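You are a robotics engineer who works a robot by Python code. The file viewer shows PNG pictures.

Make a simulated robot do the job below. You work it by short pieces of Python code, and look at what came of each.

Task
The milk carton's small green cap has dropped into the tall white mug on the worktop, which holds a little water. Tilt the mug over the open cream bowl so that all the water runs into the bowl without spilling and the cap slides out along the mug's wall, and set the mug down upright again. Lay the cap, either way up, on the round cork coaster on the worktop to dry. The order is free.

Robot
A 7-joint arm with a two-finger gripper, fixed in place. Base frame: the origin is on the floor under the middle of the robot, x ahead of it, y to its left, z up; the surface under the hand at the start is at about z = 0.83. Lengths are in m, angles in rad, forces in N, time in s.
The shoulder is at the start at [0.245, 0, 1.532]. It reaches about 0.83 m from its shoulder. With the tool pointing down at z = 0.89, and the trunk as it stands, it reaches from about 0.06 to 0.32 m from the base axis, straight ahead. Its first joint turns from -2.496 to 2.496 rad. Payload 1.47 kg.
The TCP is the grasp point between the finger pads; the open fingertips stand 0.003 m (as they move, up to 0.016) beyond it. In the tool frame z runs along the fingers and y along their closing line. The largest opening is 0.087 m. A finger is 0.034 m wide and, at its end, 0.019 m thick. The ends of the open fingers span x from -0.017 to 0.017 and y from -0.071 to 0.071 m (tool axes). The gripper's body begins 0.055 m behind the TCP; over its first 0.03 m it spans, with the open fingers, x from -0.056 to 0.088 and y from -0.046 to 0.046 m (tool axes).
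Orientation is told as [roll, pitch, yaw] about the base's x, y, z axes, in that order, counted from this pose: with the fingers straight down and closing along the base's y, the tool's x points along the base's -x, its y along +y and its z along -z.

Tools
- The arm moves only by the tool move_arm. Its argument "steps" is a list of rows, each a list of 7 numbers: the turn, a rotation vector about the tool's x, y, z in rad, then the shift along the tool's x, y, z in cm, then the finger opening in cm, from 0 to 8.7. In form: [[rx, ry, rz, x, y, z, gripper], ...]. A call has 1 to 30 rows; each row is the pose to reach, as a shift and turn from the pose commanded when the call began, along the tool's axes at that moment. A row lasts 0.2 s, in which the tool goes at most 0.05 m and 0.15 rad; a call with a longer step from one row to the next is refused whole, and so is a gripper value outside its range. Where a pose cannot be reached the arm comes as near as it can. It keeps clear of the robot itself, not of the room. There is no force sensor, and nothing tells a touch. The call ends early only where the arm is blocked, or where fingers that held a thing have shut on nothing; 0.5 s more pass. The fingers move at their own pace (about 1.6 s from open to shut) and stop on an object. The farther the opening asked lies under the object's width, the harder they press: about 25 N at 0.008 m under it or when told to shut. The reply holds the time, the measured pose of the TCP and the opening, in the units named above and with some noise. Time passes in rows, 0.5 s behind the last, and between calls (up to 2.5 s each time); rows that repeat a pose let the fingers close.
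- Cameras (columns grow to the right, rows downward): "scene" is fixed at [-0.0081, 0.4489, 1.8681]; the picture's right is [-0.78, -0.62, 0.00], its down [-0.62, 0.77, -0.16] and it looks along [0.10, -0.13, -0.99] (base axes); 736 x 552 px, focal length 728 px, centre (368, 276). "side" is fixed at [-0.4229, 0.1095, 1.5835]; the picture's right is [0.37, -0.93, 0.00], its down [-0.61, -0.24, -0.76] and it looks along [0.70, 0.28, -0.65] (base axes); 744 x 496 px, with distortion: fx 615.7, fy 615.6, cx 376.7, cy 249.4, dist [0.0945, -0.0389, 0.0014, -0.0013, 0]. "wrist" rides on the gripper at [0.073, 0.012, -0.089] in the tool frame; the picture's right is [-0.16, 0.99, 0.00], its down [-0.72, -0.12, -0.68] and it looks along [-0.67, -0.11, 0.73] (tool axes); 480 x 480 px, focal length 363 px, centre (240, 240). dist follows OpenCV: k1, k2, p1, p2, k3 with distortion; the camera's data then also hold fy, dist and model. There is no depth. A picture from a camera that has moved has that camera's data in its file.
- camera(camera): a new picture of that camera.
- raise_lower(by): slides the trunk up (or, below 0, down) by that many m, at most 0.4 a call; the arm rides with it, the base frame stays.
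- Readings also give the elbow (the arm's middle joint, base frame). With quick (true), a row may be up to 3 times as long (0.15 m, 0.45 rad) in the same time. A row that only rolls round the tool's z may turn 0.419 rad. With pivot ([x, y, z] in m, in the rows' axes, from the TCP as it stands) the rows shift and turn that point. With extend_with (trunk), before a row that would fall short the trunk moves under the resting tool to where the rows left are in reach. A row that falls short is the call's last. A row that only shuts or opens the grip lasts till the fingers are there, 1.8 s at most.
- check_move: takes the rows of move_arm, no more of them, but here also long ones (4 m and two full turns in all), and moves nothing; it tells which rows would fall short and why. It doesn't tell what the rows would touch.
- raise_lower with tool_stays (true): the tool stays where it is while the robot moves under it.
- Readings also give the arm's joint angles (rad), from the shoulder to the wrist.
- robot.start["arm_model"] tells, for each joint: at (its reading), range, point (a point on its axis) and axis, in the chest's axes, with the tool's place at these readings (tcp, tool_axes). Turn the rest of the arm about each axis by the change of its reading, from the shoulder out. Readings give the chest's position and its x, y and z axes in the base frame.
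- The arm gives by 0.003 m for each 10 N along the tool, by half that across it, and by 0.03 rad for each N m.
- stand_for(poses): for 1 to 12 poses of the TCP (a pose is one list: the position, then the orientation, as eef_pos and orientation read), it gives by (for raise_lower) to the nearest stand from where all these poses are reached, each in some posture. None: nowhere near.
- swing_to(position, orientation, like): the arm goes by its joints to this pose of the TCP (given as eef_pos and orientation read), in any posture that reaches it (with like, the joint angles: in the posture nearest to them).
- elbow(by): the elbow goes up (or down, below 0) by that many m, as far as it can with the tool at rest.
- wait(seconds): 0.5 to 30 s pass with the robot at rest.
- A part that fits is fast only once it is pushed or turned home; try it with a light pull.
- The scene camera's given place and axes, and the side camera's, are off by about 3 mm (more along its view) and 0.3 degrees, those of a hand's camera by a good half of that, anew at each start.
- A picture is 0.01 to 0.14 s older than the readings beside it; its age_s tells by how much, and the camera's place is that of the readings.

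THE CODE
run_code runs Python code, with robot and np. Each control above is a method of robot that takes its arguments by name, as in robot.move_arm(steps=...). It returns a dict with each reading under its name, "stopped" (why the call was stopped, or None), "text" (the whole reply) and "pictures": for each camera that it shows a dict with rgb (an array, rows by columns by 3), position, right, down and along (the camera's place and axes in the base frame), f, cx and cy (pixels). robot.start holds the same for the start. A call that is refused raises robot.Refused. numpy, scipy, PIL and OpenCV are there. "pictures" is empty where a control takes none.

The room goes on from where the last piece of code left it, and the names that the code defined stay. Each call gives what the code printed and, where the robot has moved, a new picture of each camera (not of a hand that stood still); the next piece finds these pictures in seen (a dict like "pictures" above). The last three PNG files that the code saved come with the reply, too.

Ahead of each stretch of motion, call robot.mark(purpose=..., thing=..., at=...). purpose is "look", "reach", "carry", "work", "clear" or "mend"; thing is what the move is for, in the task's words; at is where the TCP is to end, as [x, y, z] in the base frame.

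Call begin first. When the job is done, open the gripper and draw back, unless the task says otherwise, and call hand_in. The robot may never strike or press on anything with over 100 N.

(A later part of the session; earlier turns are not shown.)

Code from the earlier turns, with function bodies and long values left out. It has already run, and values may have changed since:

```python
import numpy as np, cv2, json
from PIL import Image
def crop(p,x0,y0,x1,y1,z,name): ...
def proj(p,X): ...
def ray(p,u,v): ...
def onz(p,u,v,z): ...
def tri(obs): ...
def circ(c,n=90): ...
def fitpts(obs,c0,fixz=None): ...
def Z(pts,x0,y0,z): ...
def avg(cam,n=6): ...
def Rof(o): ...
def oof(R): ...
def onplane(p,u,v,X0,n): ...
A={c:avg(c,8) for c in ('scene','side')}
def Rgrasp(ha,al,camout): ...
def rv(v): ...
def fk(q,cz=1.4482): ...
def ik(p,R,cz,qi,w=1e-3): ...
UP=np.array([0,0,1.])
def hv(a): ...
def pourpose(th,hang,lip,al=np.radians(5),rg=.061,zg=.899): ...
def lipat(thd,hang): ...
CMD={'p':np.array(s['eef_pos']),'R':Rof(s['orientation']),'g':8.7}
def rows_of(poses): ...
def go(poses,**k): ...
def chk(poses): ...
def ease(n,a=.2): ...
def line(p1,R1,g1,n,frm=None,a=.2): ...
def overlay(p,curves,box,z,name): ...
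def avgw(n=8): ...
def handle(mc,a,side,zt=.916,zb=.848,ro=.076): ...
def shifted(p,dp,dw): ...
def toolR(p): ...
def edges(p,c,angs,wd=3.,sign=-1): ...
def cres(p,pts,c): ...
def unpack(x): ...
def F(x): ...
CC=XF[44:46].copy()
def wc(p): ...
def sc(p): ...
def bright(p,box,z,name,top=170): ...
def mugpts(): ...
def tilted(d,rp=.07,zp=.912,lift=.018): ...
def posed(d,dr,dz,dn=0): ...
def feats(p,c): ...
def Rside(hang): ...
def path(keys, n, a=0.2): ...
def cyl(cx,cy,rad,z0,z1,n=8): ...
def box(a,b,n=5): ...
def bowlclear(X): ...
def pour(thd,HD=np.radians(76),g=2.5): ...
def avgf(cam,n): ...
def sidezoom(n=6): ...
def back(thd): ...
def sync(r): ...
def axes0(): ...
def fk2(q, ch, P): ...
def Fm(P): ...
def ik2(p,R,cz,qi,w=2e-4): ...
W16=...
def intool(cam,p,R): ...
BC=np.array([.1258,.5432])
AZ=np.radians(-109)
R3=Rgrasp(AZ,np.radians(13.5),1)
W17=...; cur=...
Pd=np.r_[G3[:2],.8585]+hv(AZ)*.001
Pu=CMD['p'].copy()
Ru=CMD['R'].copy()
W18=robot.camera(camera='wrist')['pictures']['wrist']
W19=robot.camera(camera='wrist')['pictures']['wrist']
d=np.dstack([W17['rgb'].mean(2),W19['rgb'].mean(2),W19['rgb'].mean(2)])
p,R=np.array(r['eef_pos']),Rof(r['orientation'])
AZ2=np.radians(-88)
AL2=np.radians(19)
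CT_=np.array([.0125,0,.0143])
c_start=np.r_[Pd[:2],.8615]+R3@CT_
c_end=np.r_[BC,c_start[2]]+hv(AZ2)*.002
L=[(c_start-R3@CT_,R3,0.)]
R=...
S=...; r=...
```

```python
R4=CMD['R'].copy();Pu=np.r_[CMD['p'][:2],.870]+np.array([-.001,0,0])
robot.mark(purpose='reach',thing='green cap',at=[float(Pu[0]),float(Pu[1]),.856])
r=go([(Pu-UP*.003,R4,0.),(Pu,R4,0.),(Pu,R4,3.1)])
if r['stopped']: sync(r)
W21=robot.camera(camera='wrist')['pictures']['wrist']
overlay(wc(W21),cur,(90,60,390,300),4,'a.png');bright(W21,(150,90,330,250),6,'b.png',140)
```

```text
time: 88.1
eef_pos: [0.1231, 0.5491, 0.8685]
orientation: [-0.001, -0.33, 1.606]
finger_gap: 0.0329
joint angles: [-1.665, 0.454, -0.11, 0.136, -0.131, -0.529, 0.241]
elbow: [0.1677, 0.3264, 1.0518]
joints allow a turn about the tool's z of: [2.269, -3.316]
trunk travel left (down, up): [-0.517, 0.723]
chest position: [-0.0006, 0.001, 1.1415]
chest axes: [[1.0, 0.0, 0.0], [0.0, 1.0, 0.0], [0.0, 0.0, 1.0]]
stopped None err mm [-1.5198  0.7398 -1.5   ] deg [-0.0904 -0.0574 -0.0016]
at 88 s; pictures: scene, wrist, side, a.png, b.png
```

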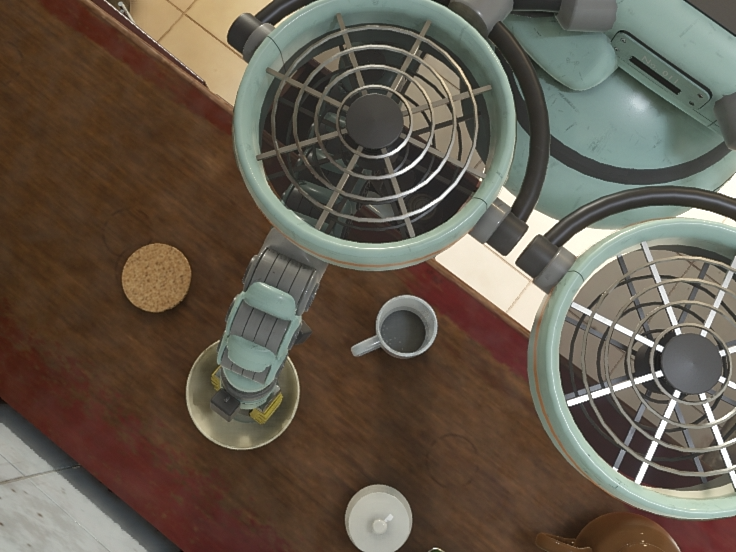

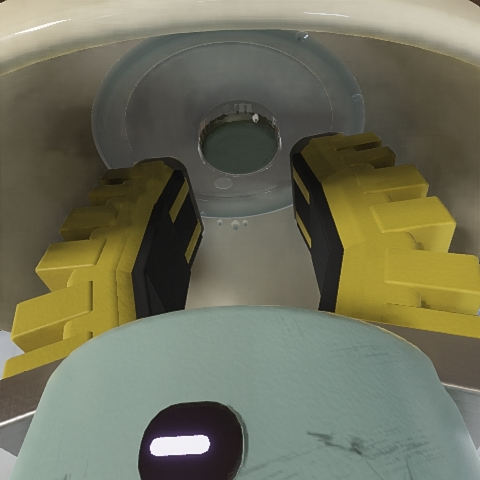

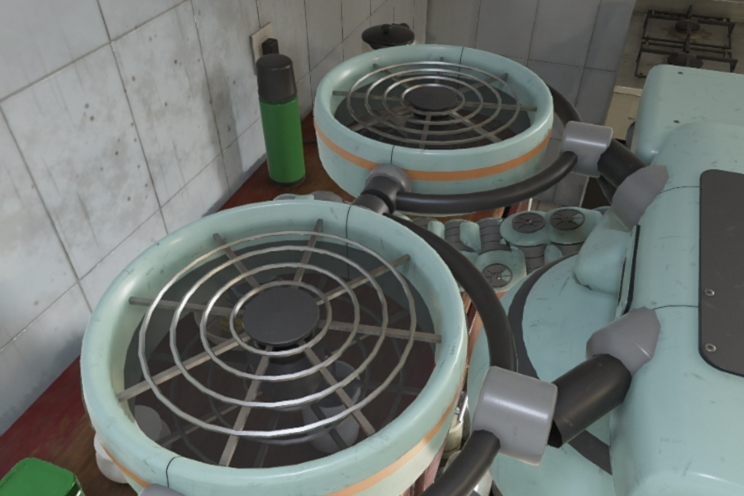

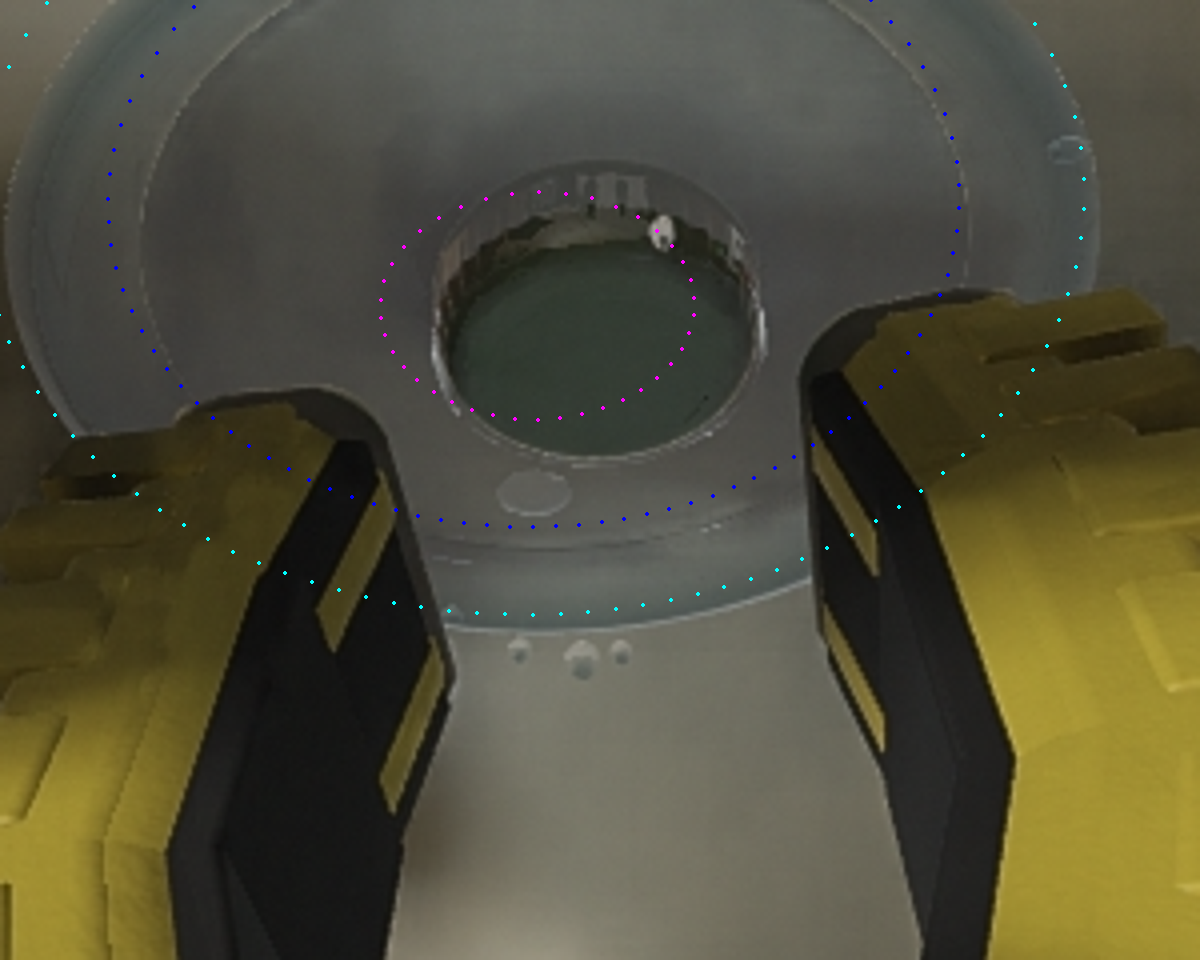

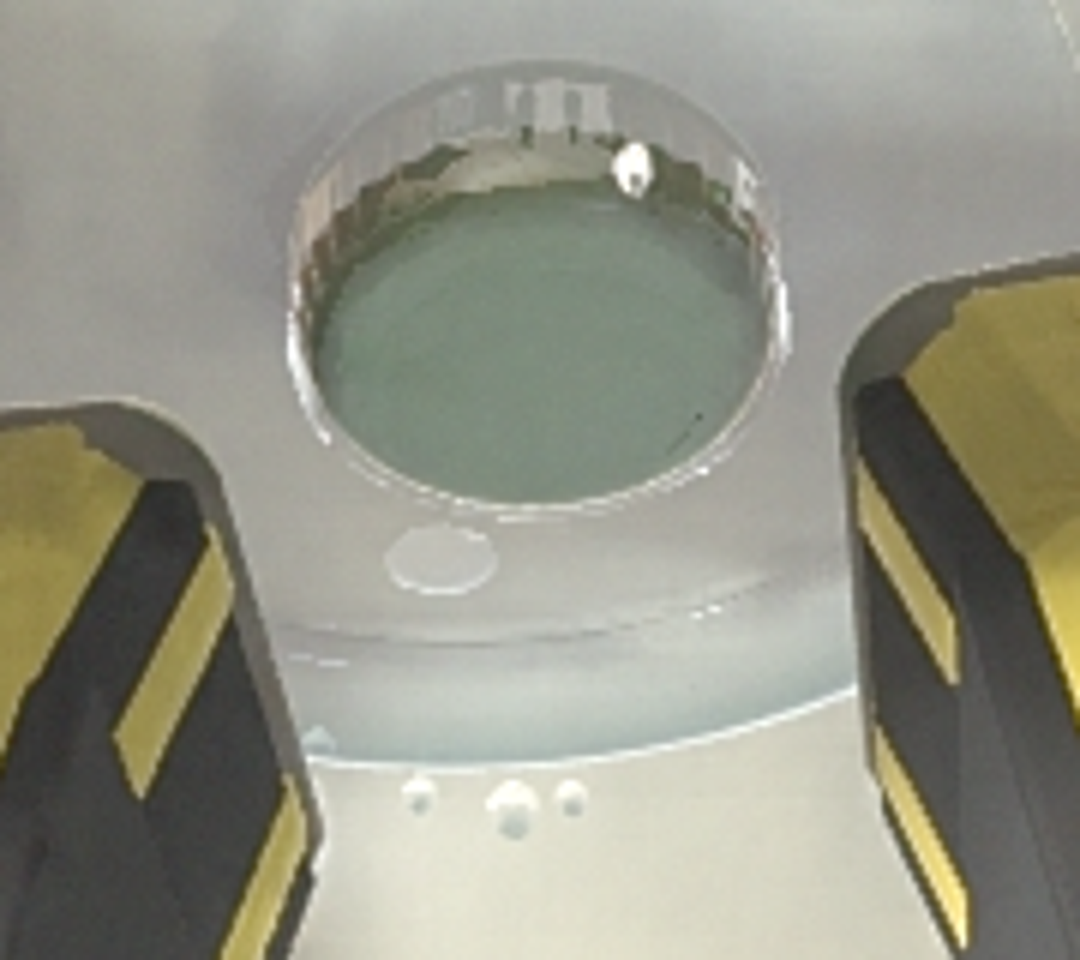

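```python
G4=np.r_[Pu[:2],.8555]+np.array([.0028,.0005,0])
r=go(line(G4,R4,3.1,4,a=.4)+[(G4,R4,3.1)])
if r['stopped']: sync(r)
W22=robot.camera(camera='wrist')['pictures']['wrist']
bright(W22,(100,90,380,290),4,'b.png',140)
```

```text
time: 89.3
eef_pos: [0.1251, 0.5488, 0.861]
orientation: [0.002, -0.332, 1.607]
finger_gap: 0.0319
joint angles: [-1.658, 0.447, -0.11, 0.133, -0.129, -0.52, 0.237]
elbow: [0.1707, 0.3261, 1.0432]
joints allow a turn about the tool's z of: [2.443, -3.316]
trunk travel left (down, up): [-0.517, 0.723]
chest position: [-0.0006, 0.0013, 1.1416]
chest axes: [[1.0, 0.0, 0.0001], [0.0, 1.0, 0.0004], [-0.0001, -0.0004, 1.0]]
stopped None err mm [-2.3198 -0.0602  5.5   ] deg [0.0183 0.1091 0.1116]
at 89 s; pictures: scene, wrist, side, b.png
```

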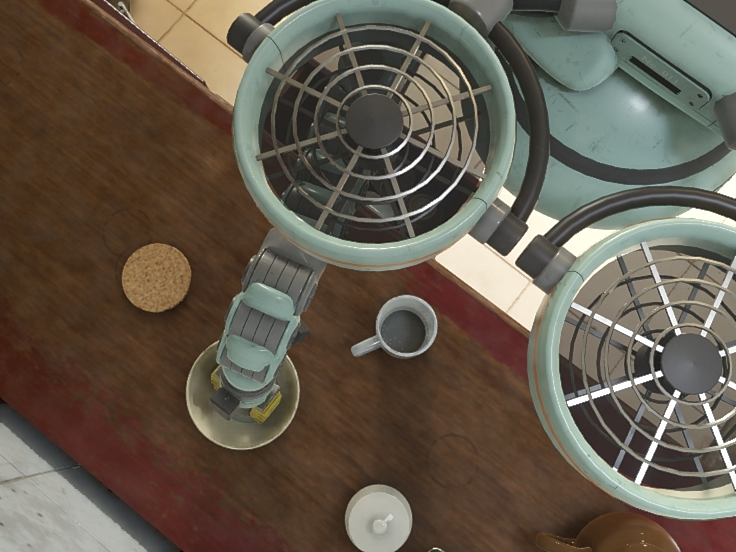

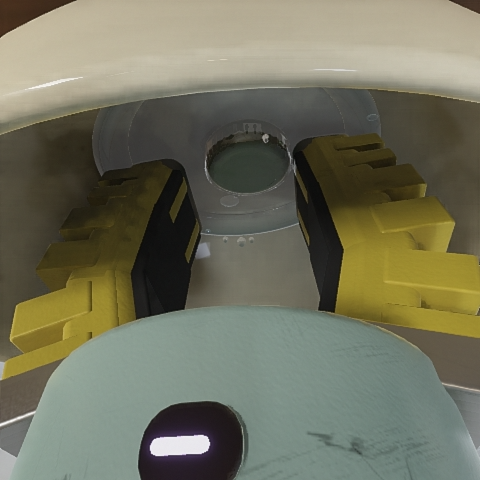

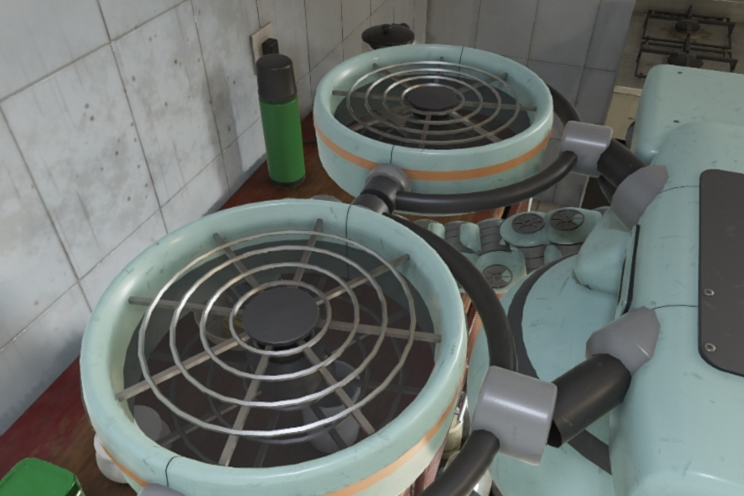

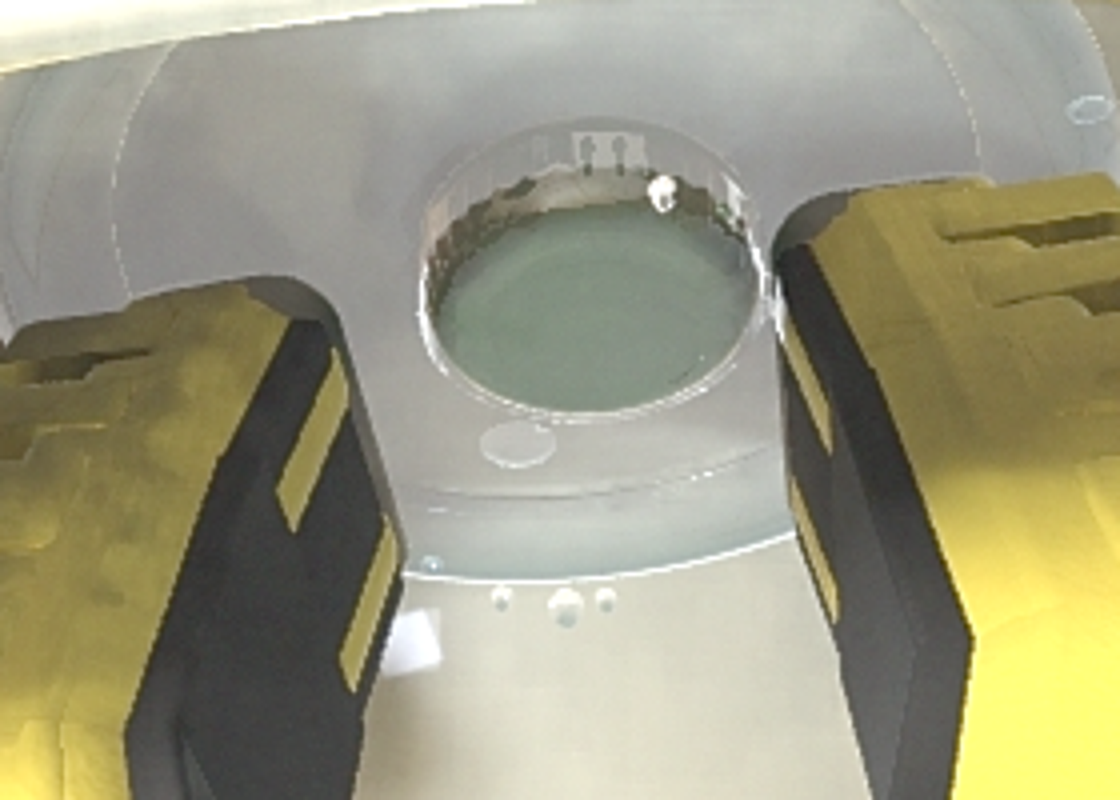

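```python
r=go([(G4,R4,2.7),(G4,R4,2.7),(G4,R4,1.8),(G4,R4,1.8),(G4,R4,1.8)])
if r['stopped']: sync(r)
W23=robot.camera(camera='wrist')['pictures']['wrist']
bright(W23,(100,90,380,290),4,'b.png',140)
```

```text
time: 91.5
eef_pos: [0.126, 0.5498, 0.8589]
orientation: [0.0, -0.339, 1.605]
finger_gap: 0.0244
joint angles: [-1.658, 0.443, -0.11, 0.138, -0.136, -0.52, 0.236]
elbow: [0.1737, 0.3258, 1.0397]
joints allow a turn about the tool's z of: [2.443, -3.316]
trunk travel left (down, up): [-0.517, 0.723]
chest position: [-0.0005, 0.0013, 1.1415]
chest axes: [[1.0, 0.0, 0.0002], [0.0, 1.0, 0.0004], [-0.0002, -0.0004, 1.0]]
stopped None err mm [-1.4198  0.9398  3.4   ] deg [ 0.423   0.0146 -0.0403]
at 92 s; pictures: scene, wrist, side, b.png
```

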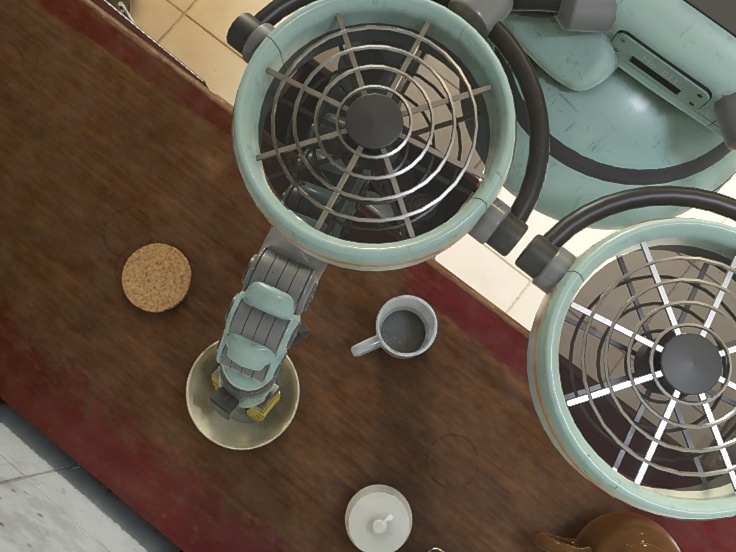

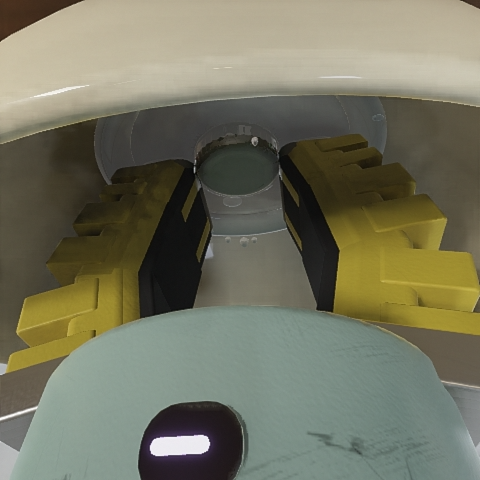

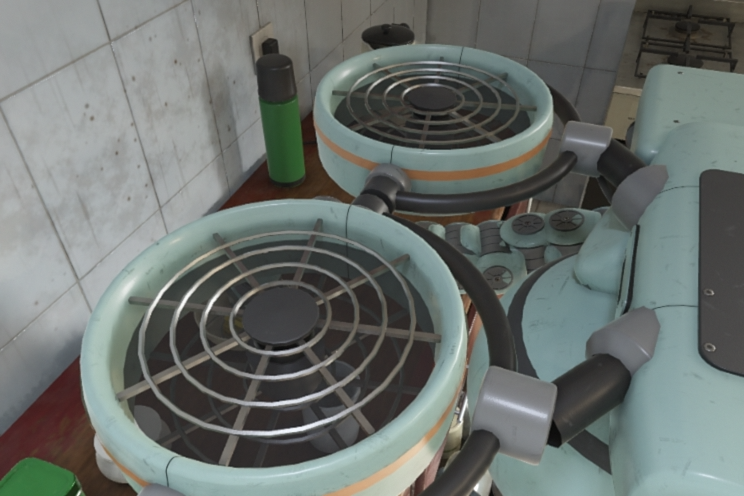

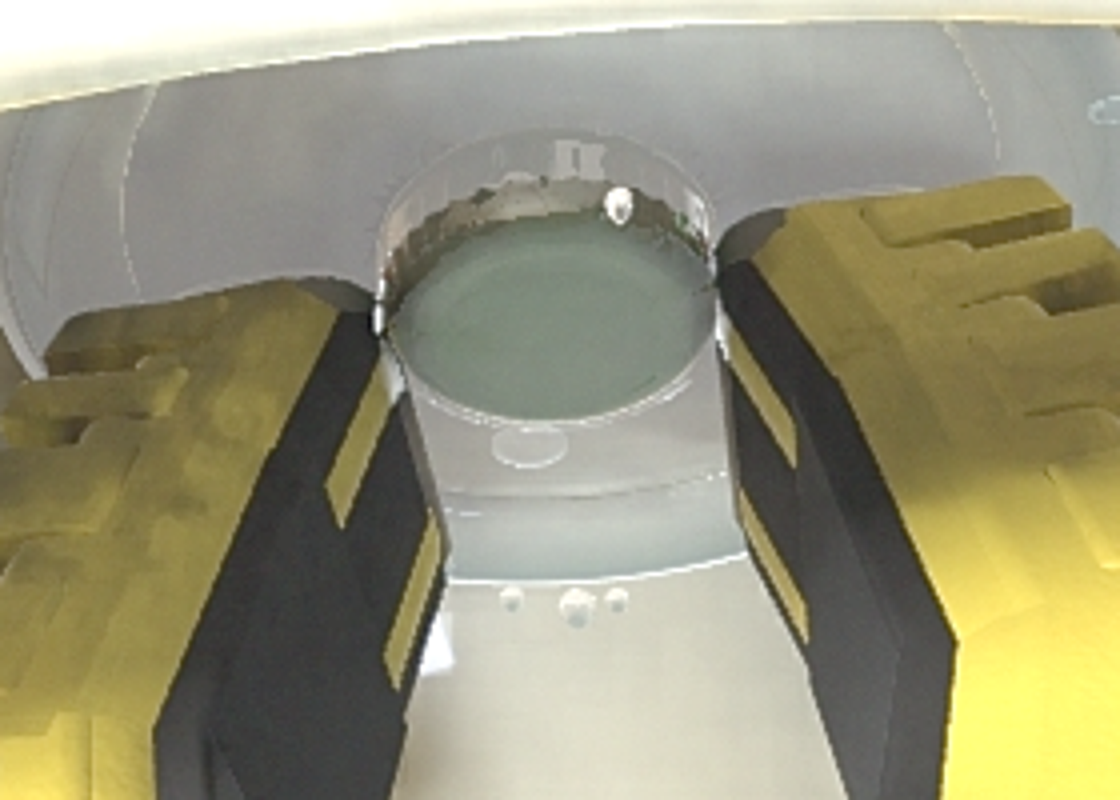

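```python
Pl=np.r_[G4[:2],.935]
L=[(G4+UP*d,R4,1.8) for d in (.002,.005,.009,.015,.023,.033,.045,.057,.068,.076,.0795)]
if 'every row' in chk(L):
    robot.mark(purpose='carry',thing='green cap',at=[float(CC[0]),float(CC[1])+.007,.858])
    r=go(L)
    if r['stopped']: sync(r)
    W24=robot.camera(camera='wrist')['pictures']['wrist']
    bright(W24,(160,100,320,240),7,'b.png',200)
```

```text
every row is in reach
time: 94.2
eef_pos: [0.1264, 0.5495, 0.9354]
orientation: [0.0, -0.335, 1.607]
finger_gap: 0.0233
joint angles: [-1.63, 0.497, -0.129, 0.145, -0.113, -0.583, 0.241]
elbow: [0.1717, 0.33, 1.0914]
joints allow a turn about the tool's z of: [1.92, -3.316]
trunk travel left (down, up): [-0.517, 0.723]
chest position: [-0.0006, 0.001, 1.1415]
chest axes: [[1.0, 0.0, 0.0], [0.0, 1.0, 0.0], [0.0, 0.0, 1.0]]
stopped None err mm [-1.0198  0.6398  0.4   ] deg [0.194  0.0069 0.0743]
at 94 s; pictures: scene, wrist, side, b.png
```

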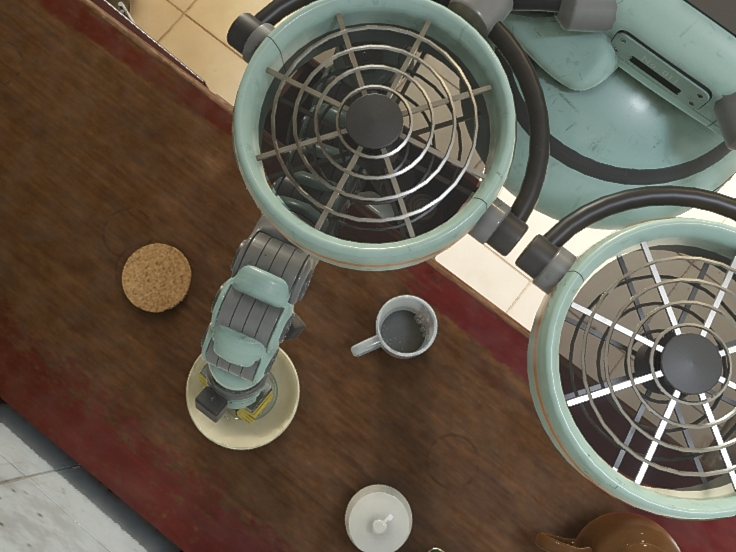

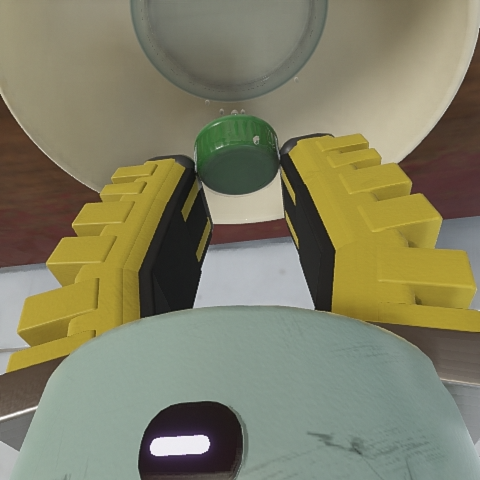

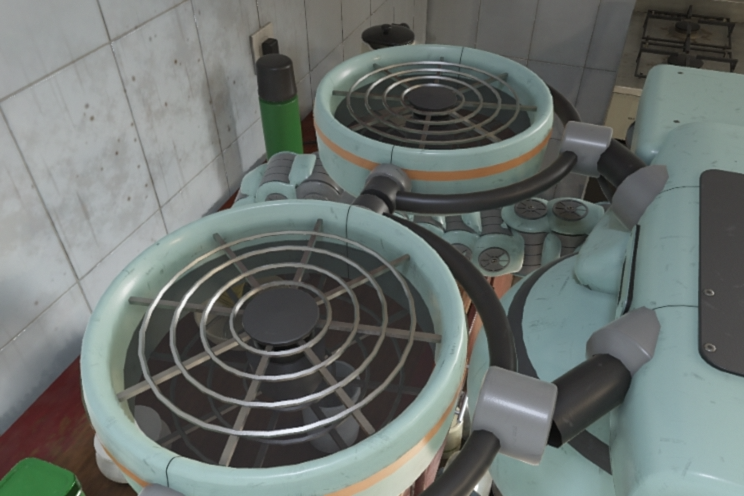

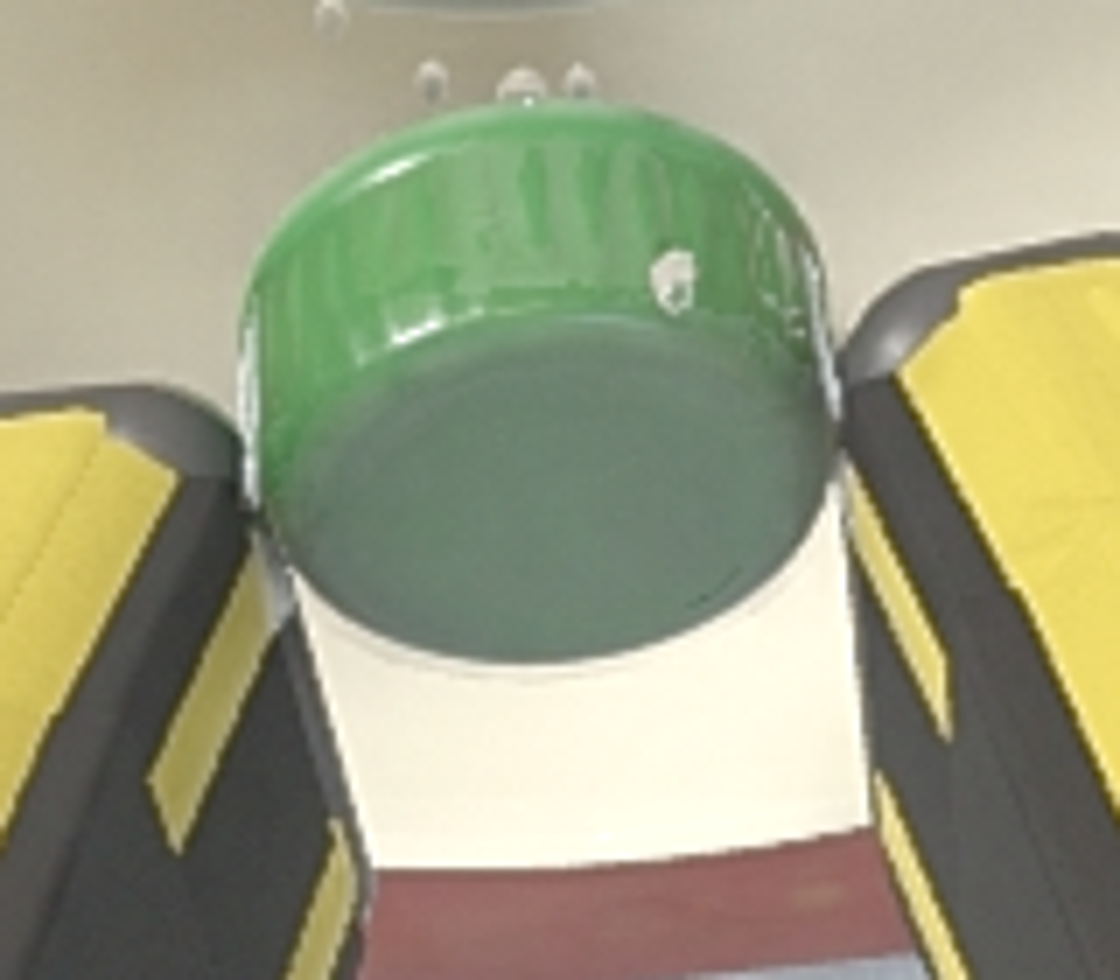

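```python
AZ3=np.radians(-98);R5=Rgrasp(AZ3,np.radians(20),1)
G5=np.r_[CC,.8585]-hv(AZ3)*.008
mid=lambda t,z:np.r_[CMD['p'][:2]+(G5[:2]-CMD['p'][:2])*t,z]
L=path([(4,mid(.35,.938),Rgrasp(np.radians(-92),AL2,1),1.8),(8,mid(.72,.928),Rgrasp(np.radians(-96),AL2,1),1.8),(12,mid(.97,.892),R5,1.8),(15,mid(1,.868),R5,1.8),(17,G5,R5,1.8)],22,a=.2)
if 'every row' in chk(L):
    robot.mark(purpose='carry',thing='green cap',at=G5.tolist())
    r=go(L)
    if r['stopped']: sync(r)
    W25=robot.camera(camera='wrist')['pictures']['wrist']
    overlay(wc(W25),[(circ([*CC,.835,.0504]),'red')],(40,0,440,320),3,'a.png')
    bright(W25,(160,100,320,240),7,'b.png',200)
```

```text
every row is in reach
time: 98.6
eef_pos: [0.3345, 0.5124, 0.8581]
orientation: [0.0, -0.351, 1.431]
finger_gap: 0.0233
joint angles: [-1.306, 0.333, -0.079, 0.314, -0.087, -0.635, -0.052]
elbow: [0.2947, 0.295, 0.9903]
joints allow a turn about the tool's z of: [2.967, -2.967]
trunk travel left (down, up): [-0.517, 0.723]
chest position: [-0.0006, 0.001, 1.1415]
chest axes: [[1.0, 0.0, 0.0], [0.0, 1.0, 0.0], [0.0, 0.0, 1.0]]
stopped None err mm [-2.3976  0.141  -0.4   ] deg [ 0.1097 -0.0154 -0.0097]
at 99 s; pictures: scene, wrist, side, a.png, b.png
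```

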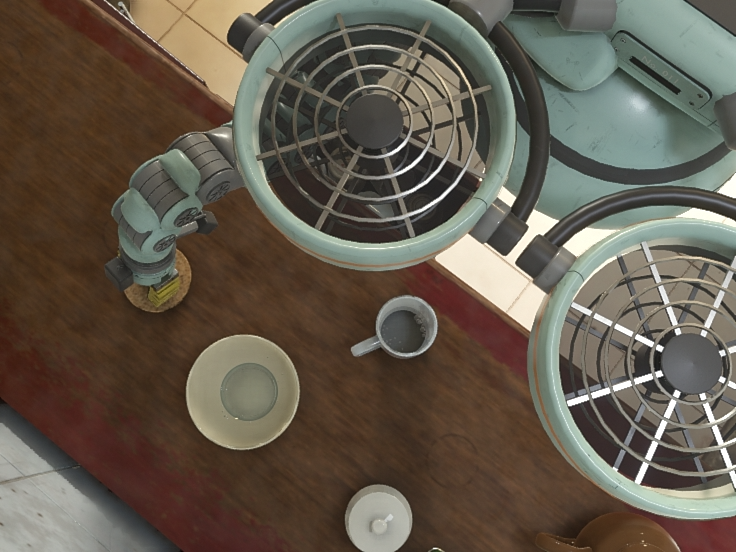

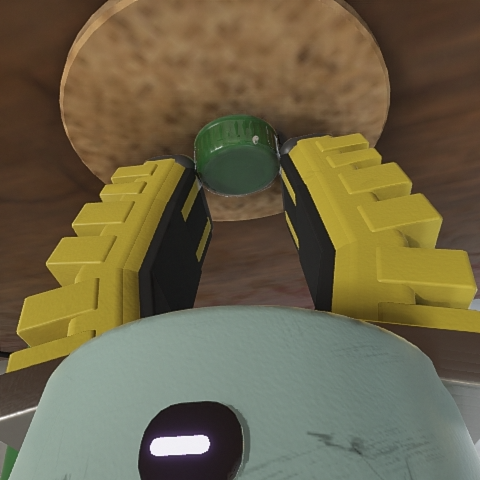

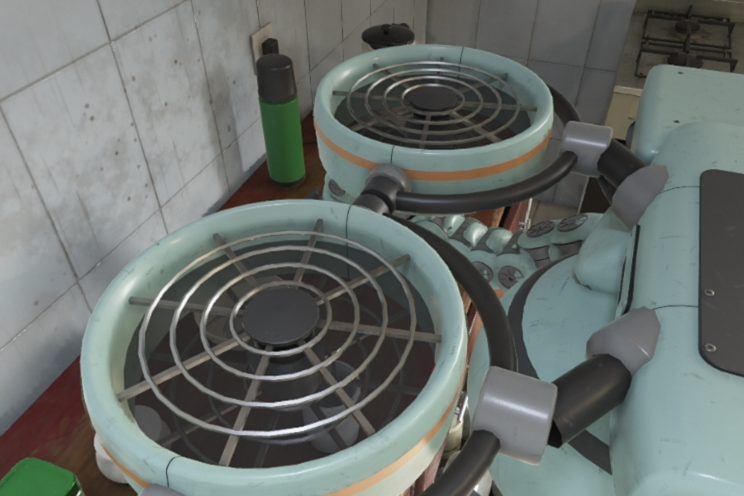

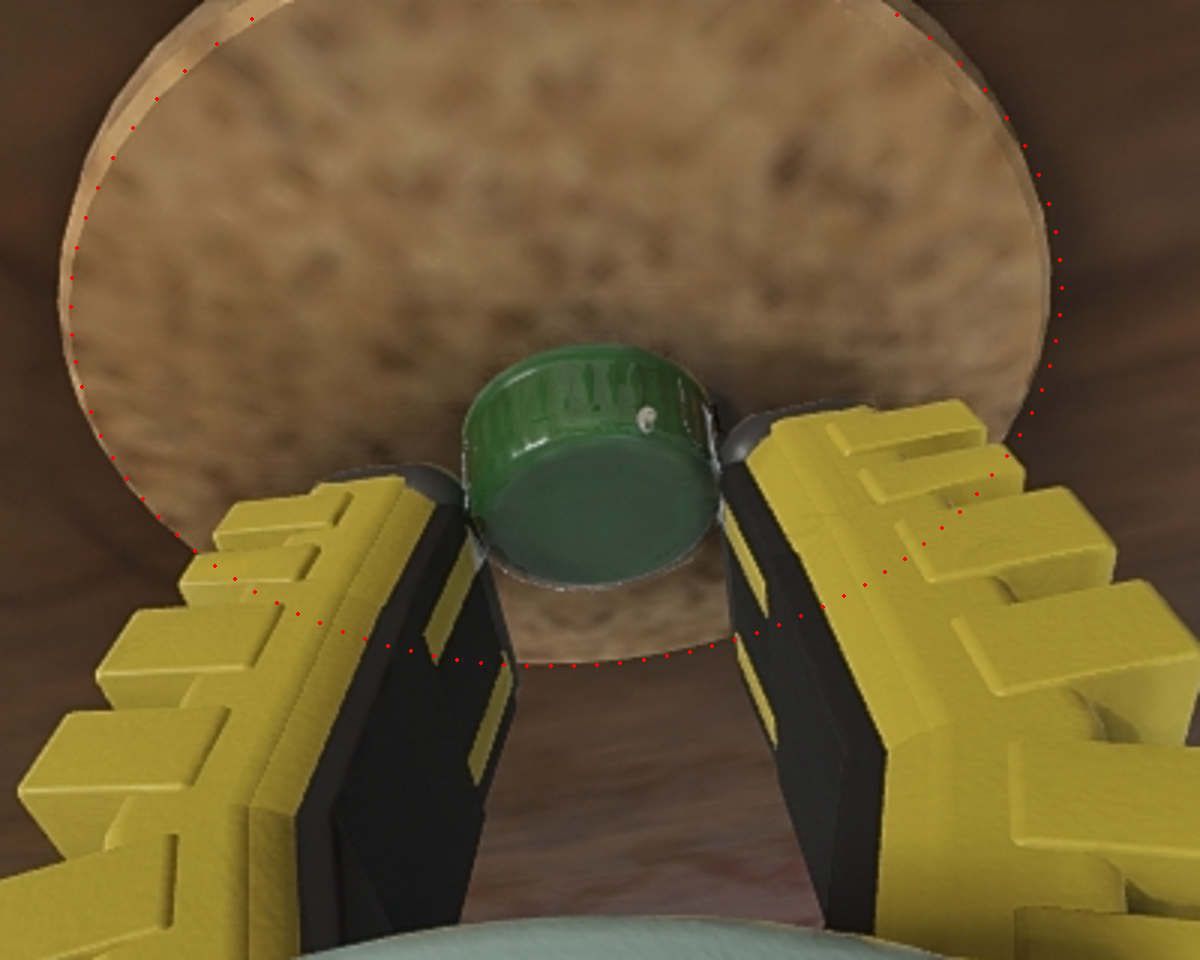

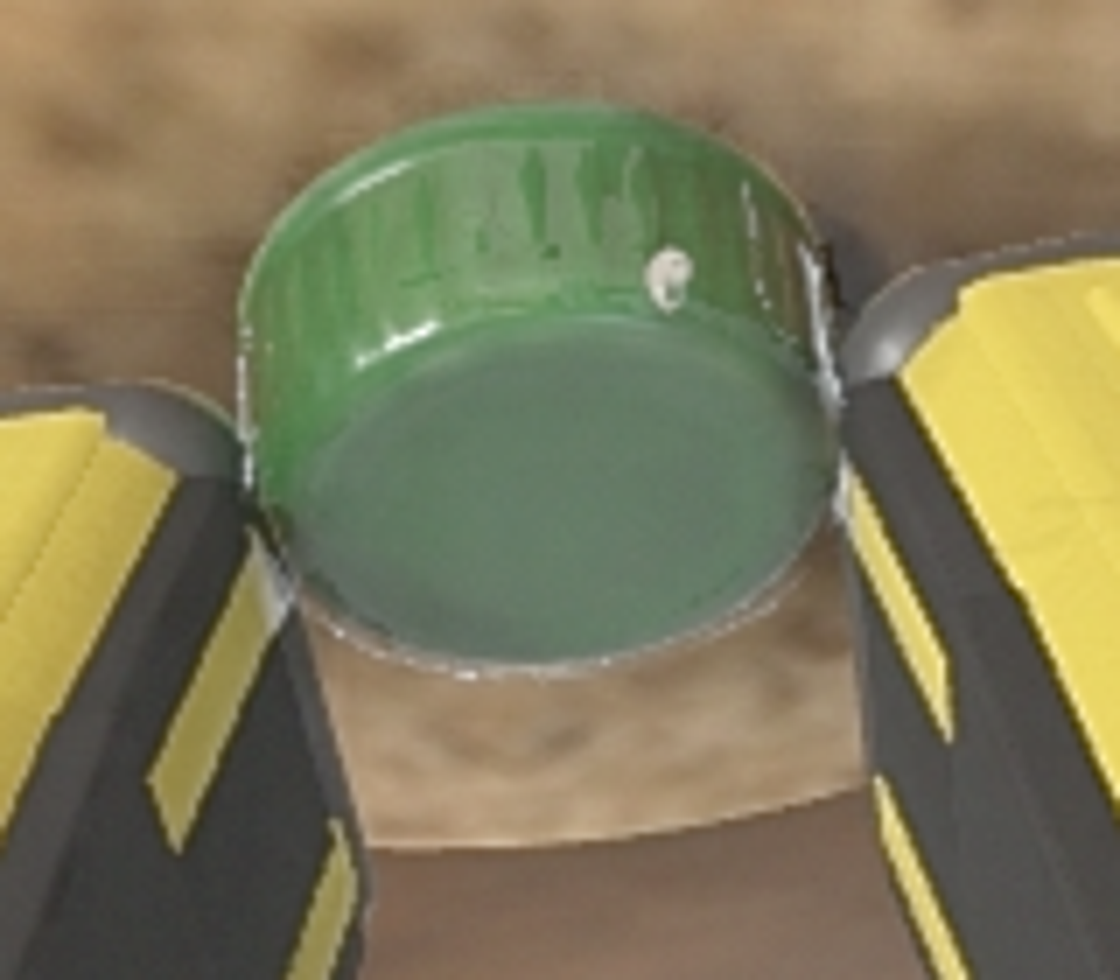

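```python
G6=G5-UP*.0015
L1=[(G6,R5,1.8),(G6,R5,1.8),(G6,R5,4.)]
L2=line(G6+np.array([.015,.005,.13]),Rgrasp(AZ3,np.radians(28),1),8.7,10,frm=L1[-1],a=.3)
if 'every row' in chk(L1+L2):
    robot.mark(purpose='clear',thing='green cap',at=L2[-1][0].tolist())
    r=go(L1+L2)
    if r['stopped']: sync(r)
S=avg('scene',3);crop(S,100,220,460,460,4,'a.png');crop(A['scene'],100,220,460,460,4,'b.png')
```

```text
every row is in reach
time: 102.1
eef_pos: [0.3499, 0.5188, 0.9859]
orientation: [0.002, -0.487, 1.43]
finger_gap: 0.0857
joint angles: [-0.922, 0.412, -0.384, 0.311, -0.347, -0.681, -0.068]
elbow: [0.3098, 0.2929, 1.0735]
joints allow a turn about the tool's z of: [2.967, -3.142]
trunk travel left (down, up): [-0.517, 0.723]
chest position: [-0.0006, 0.001, 1.1413]
chest axes: [[1.0, 0.0001, 0.0], [-0.0001, 1.0, 0.0], [0.0, 0.0, 1.0]]
stopped None err mm [-1.9976  1.541  -1.1   ] deg [-0.0819  0.1138 -0.0133]
at 102 s; pictures: scene, wrist, side, a.png, b.png
```

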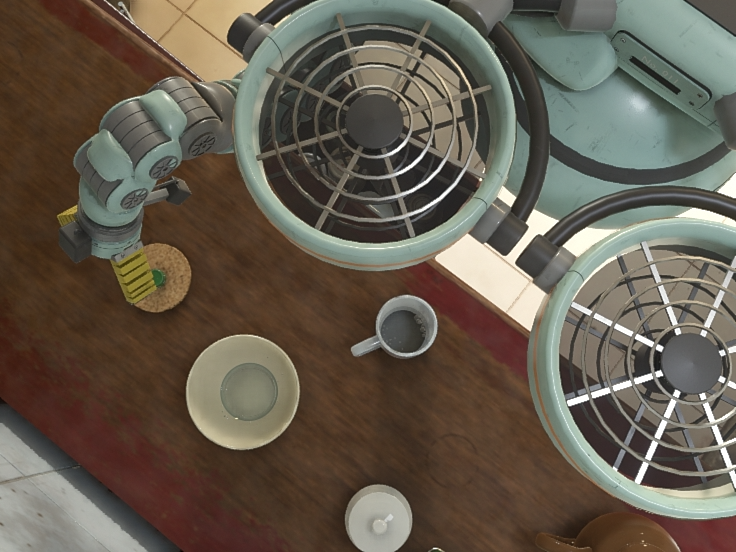

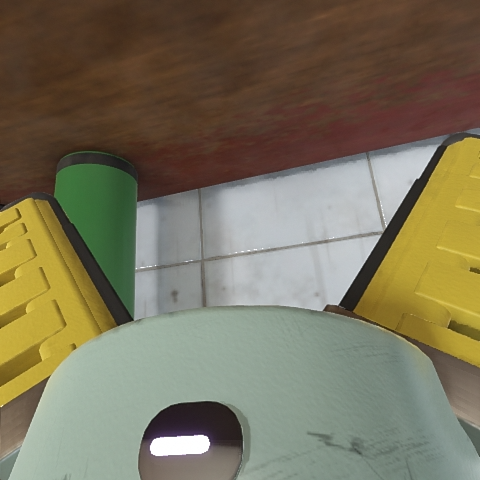

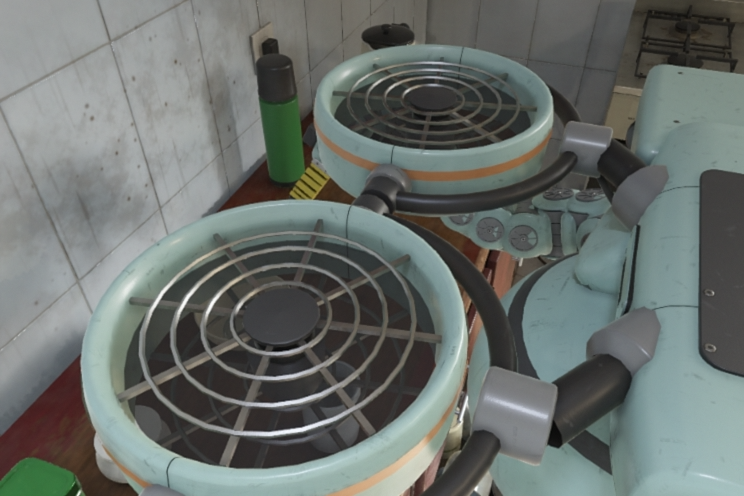

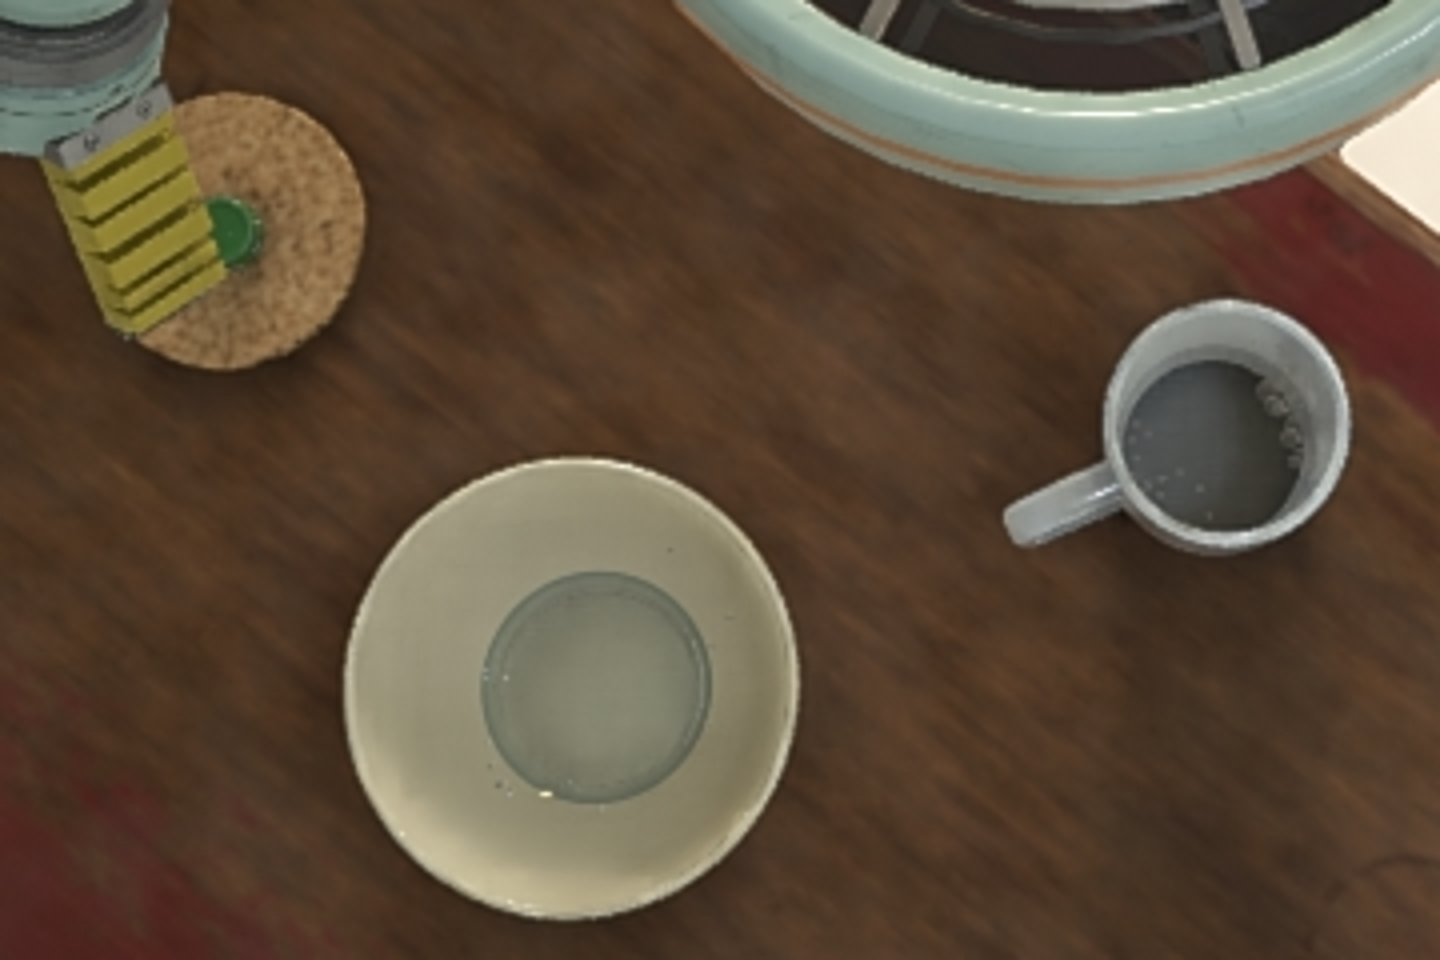

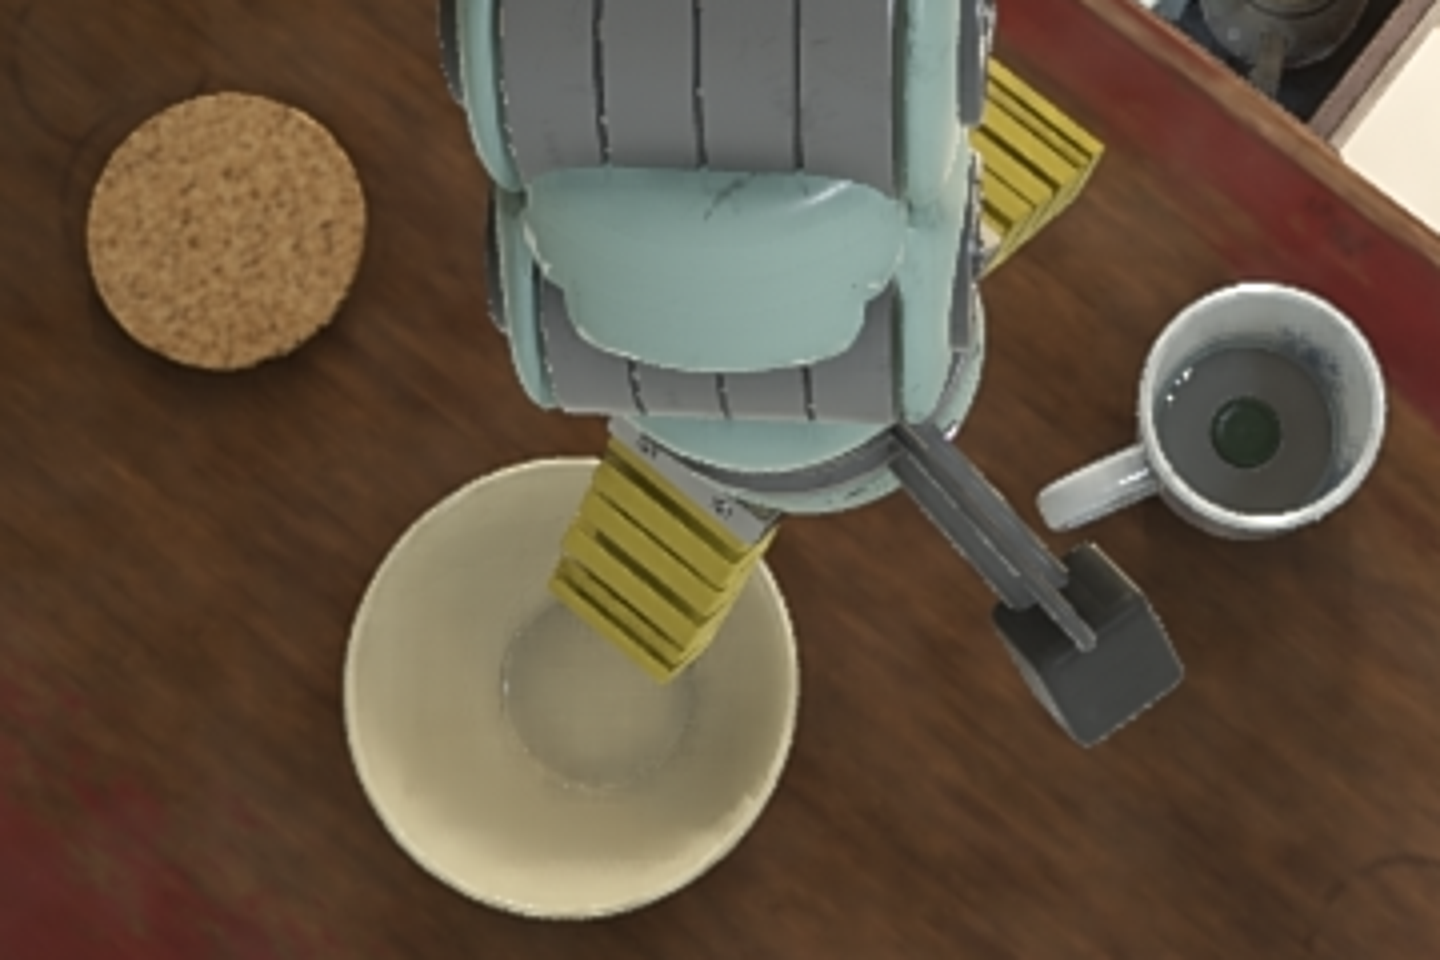

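Request:
hand_in()

```text
Handed in.
```

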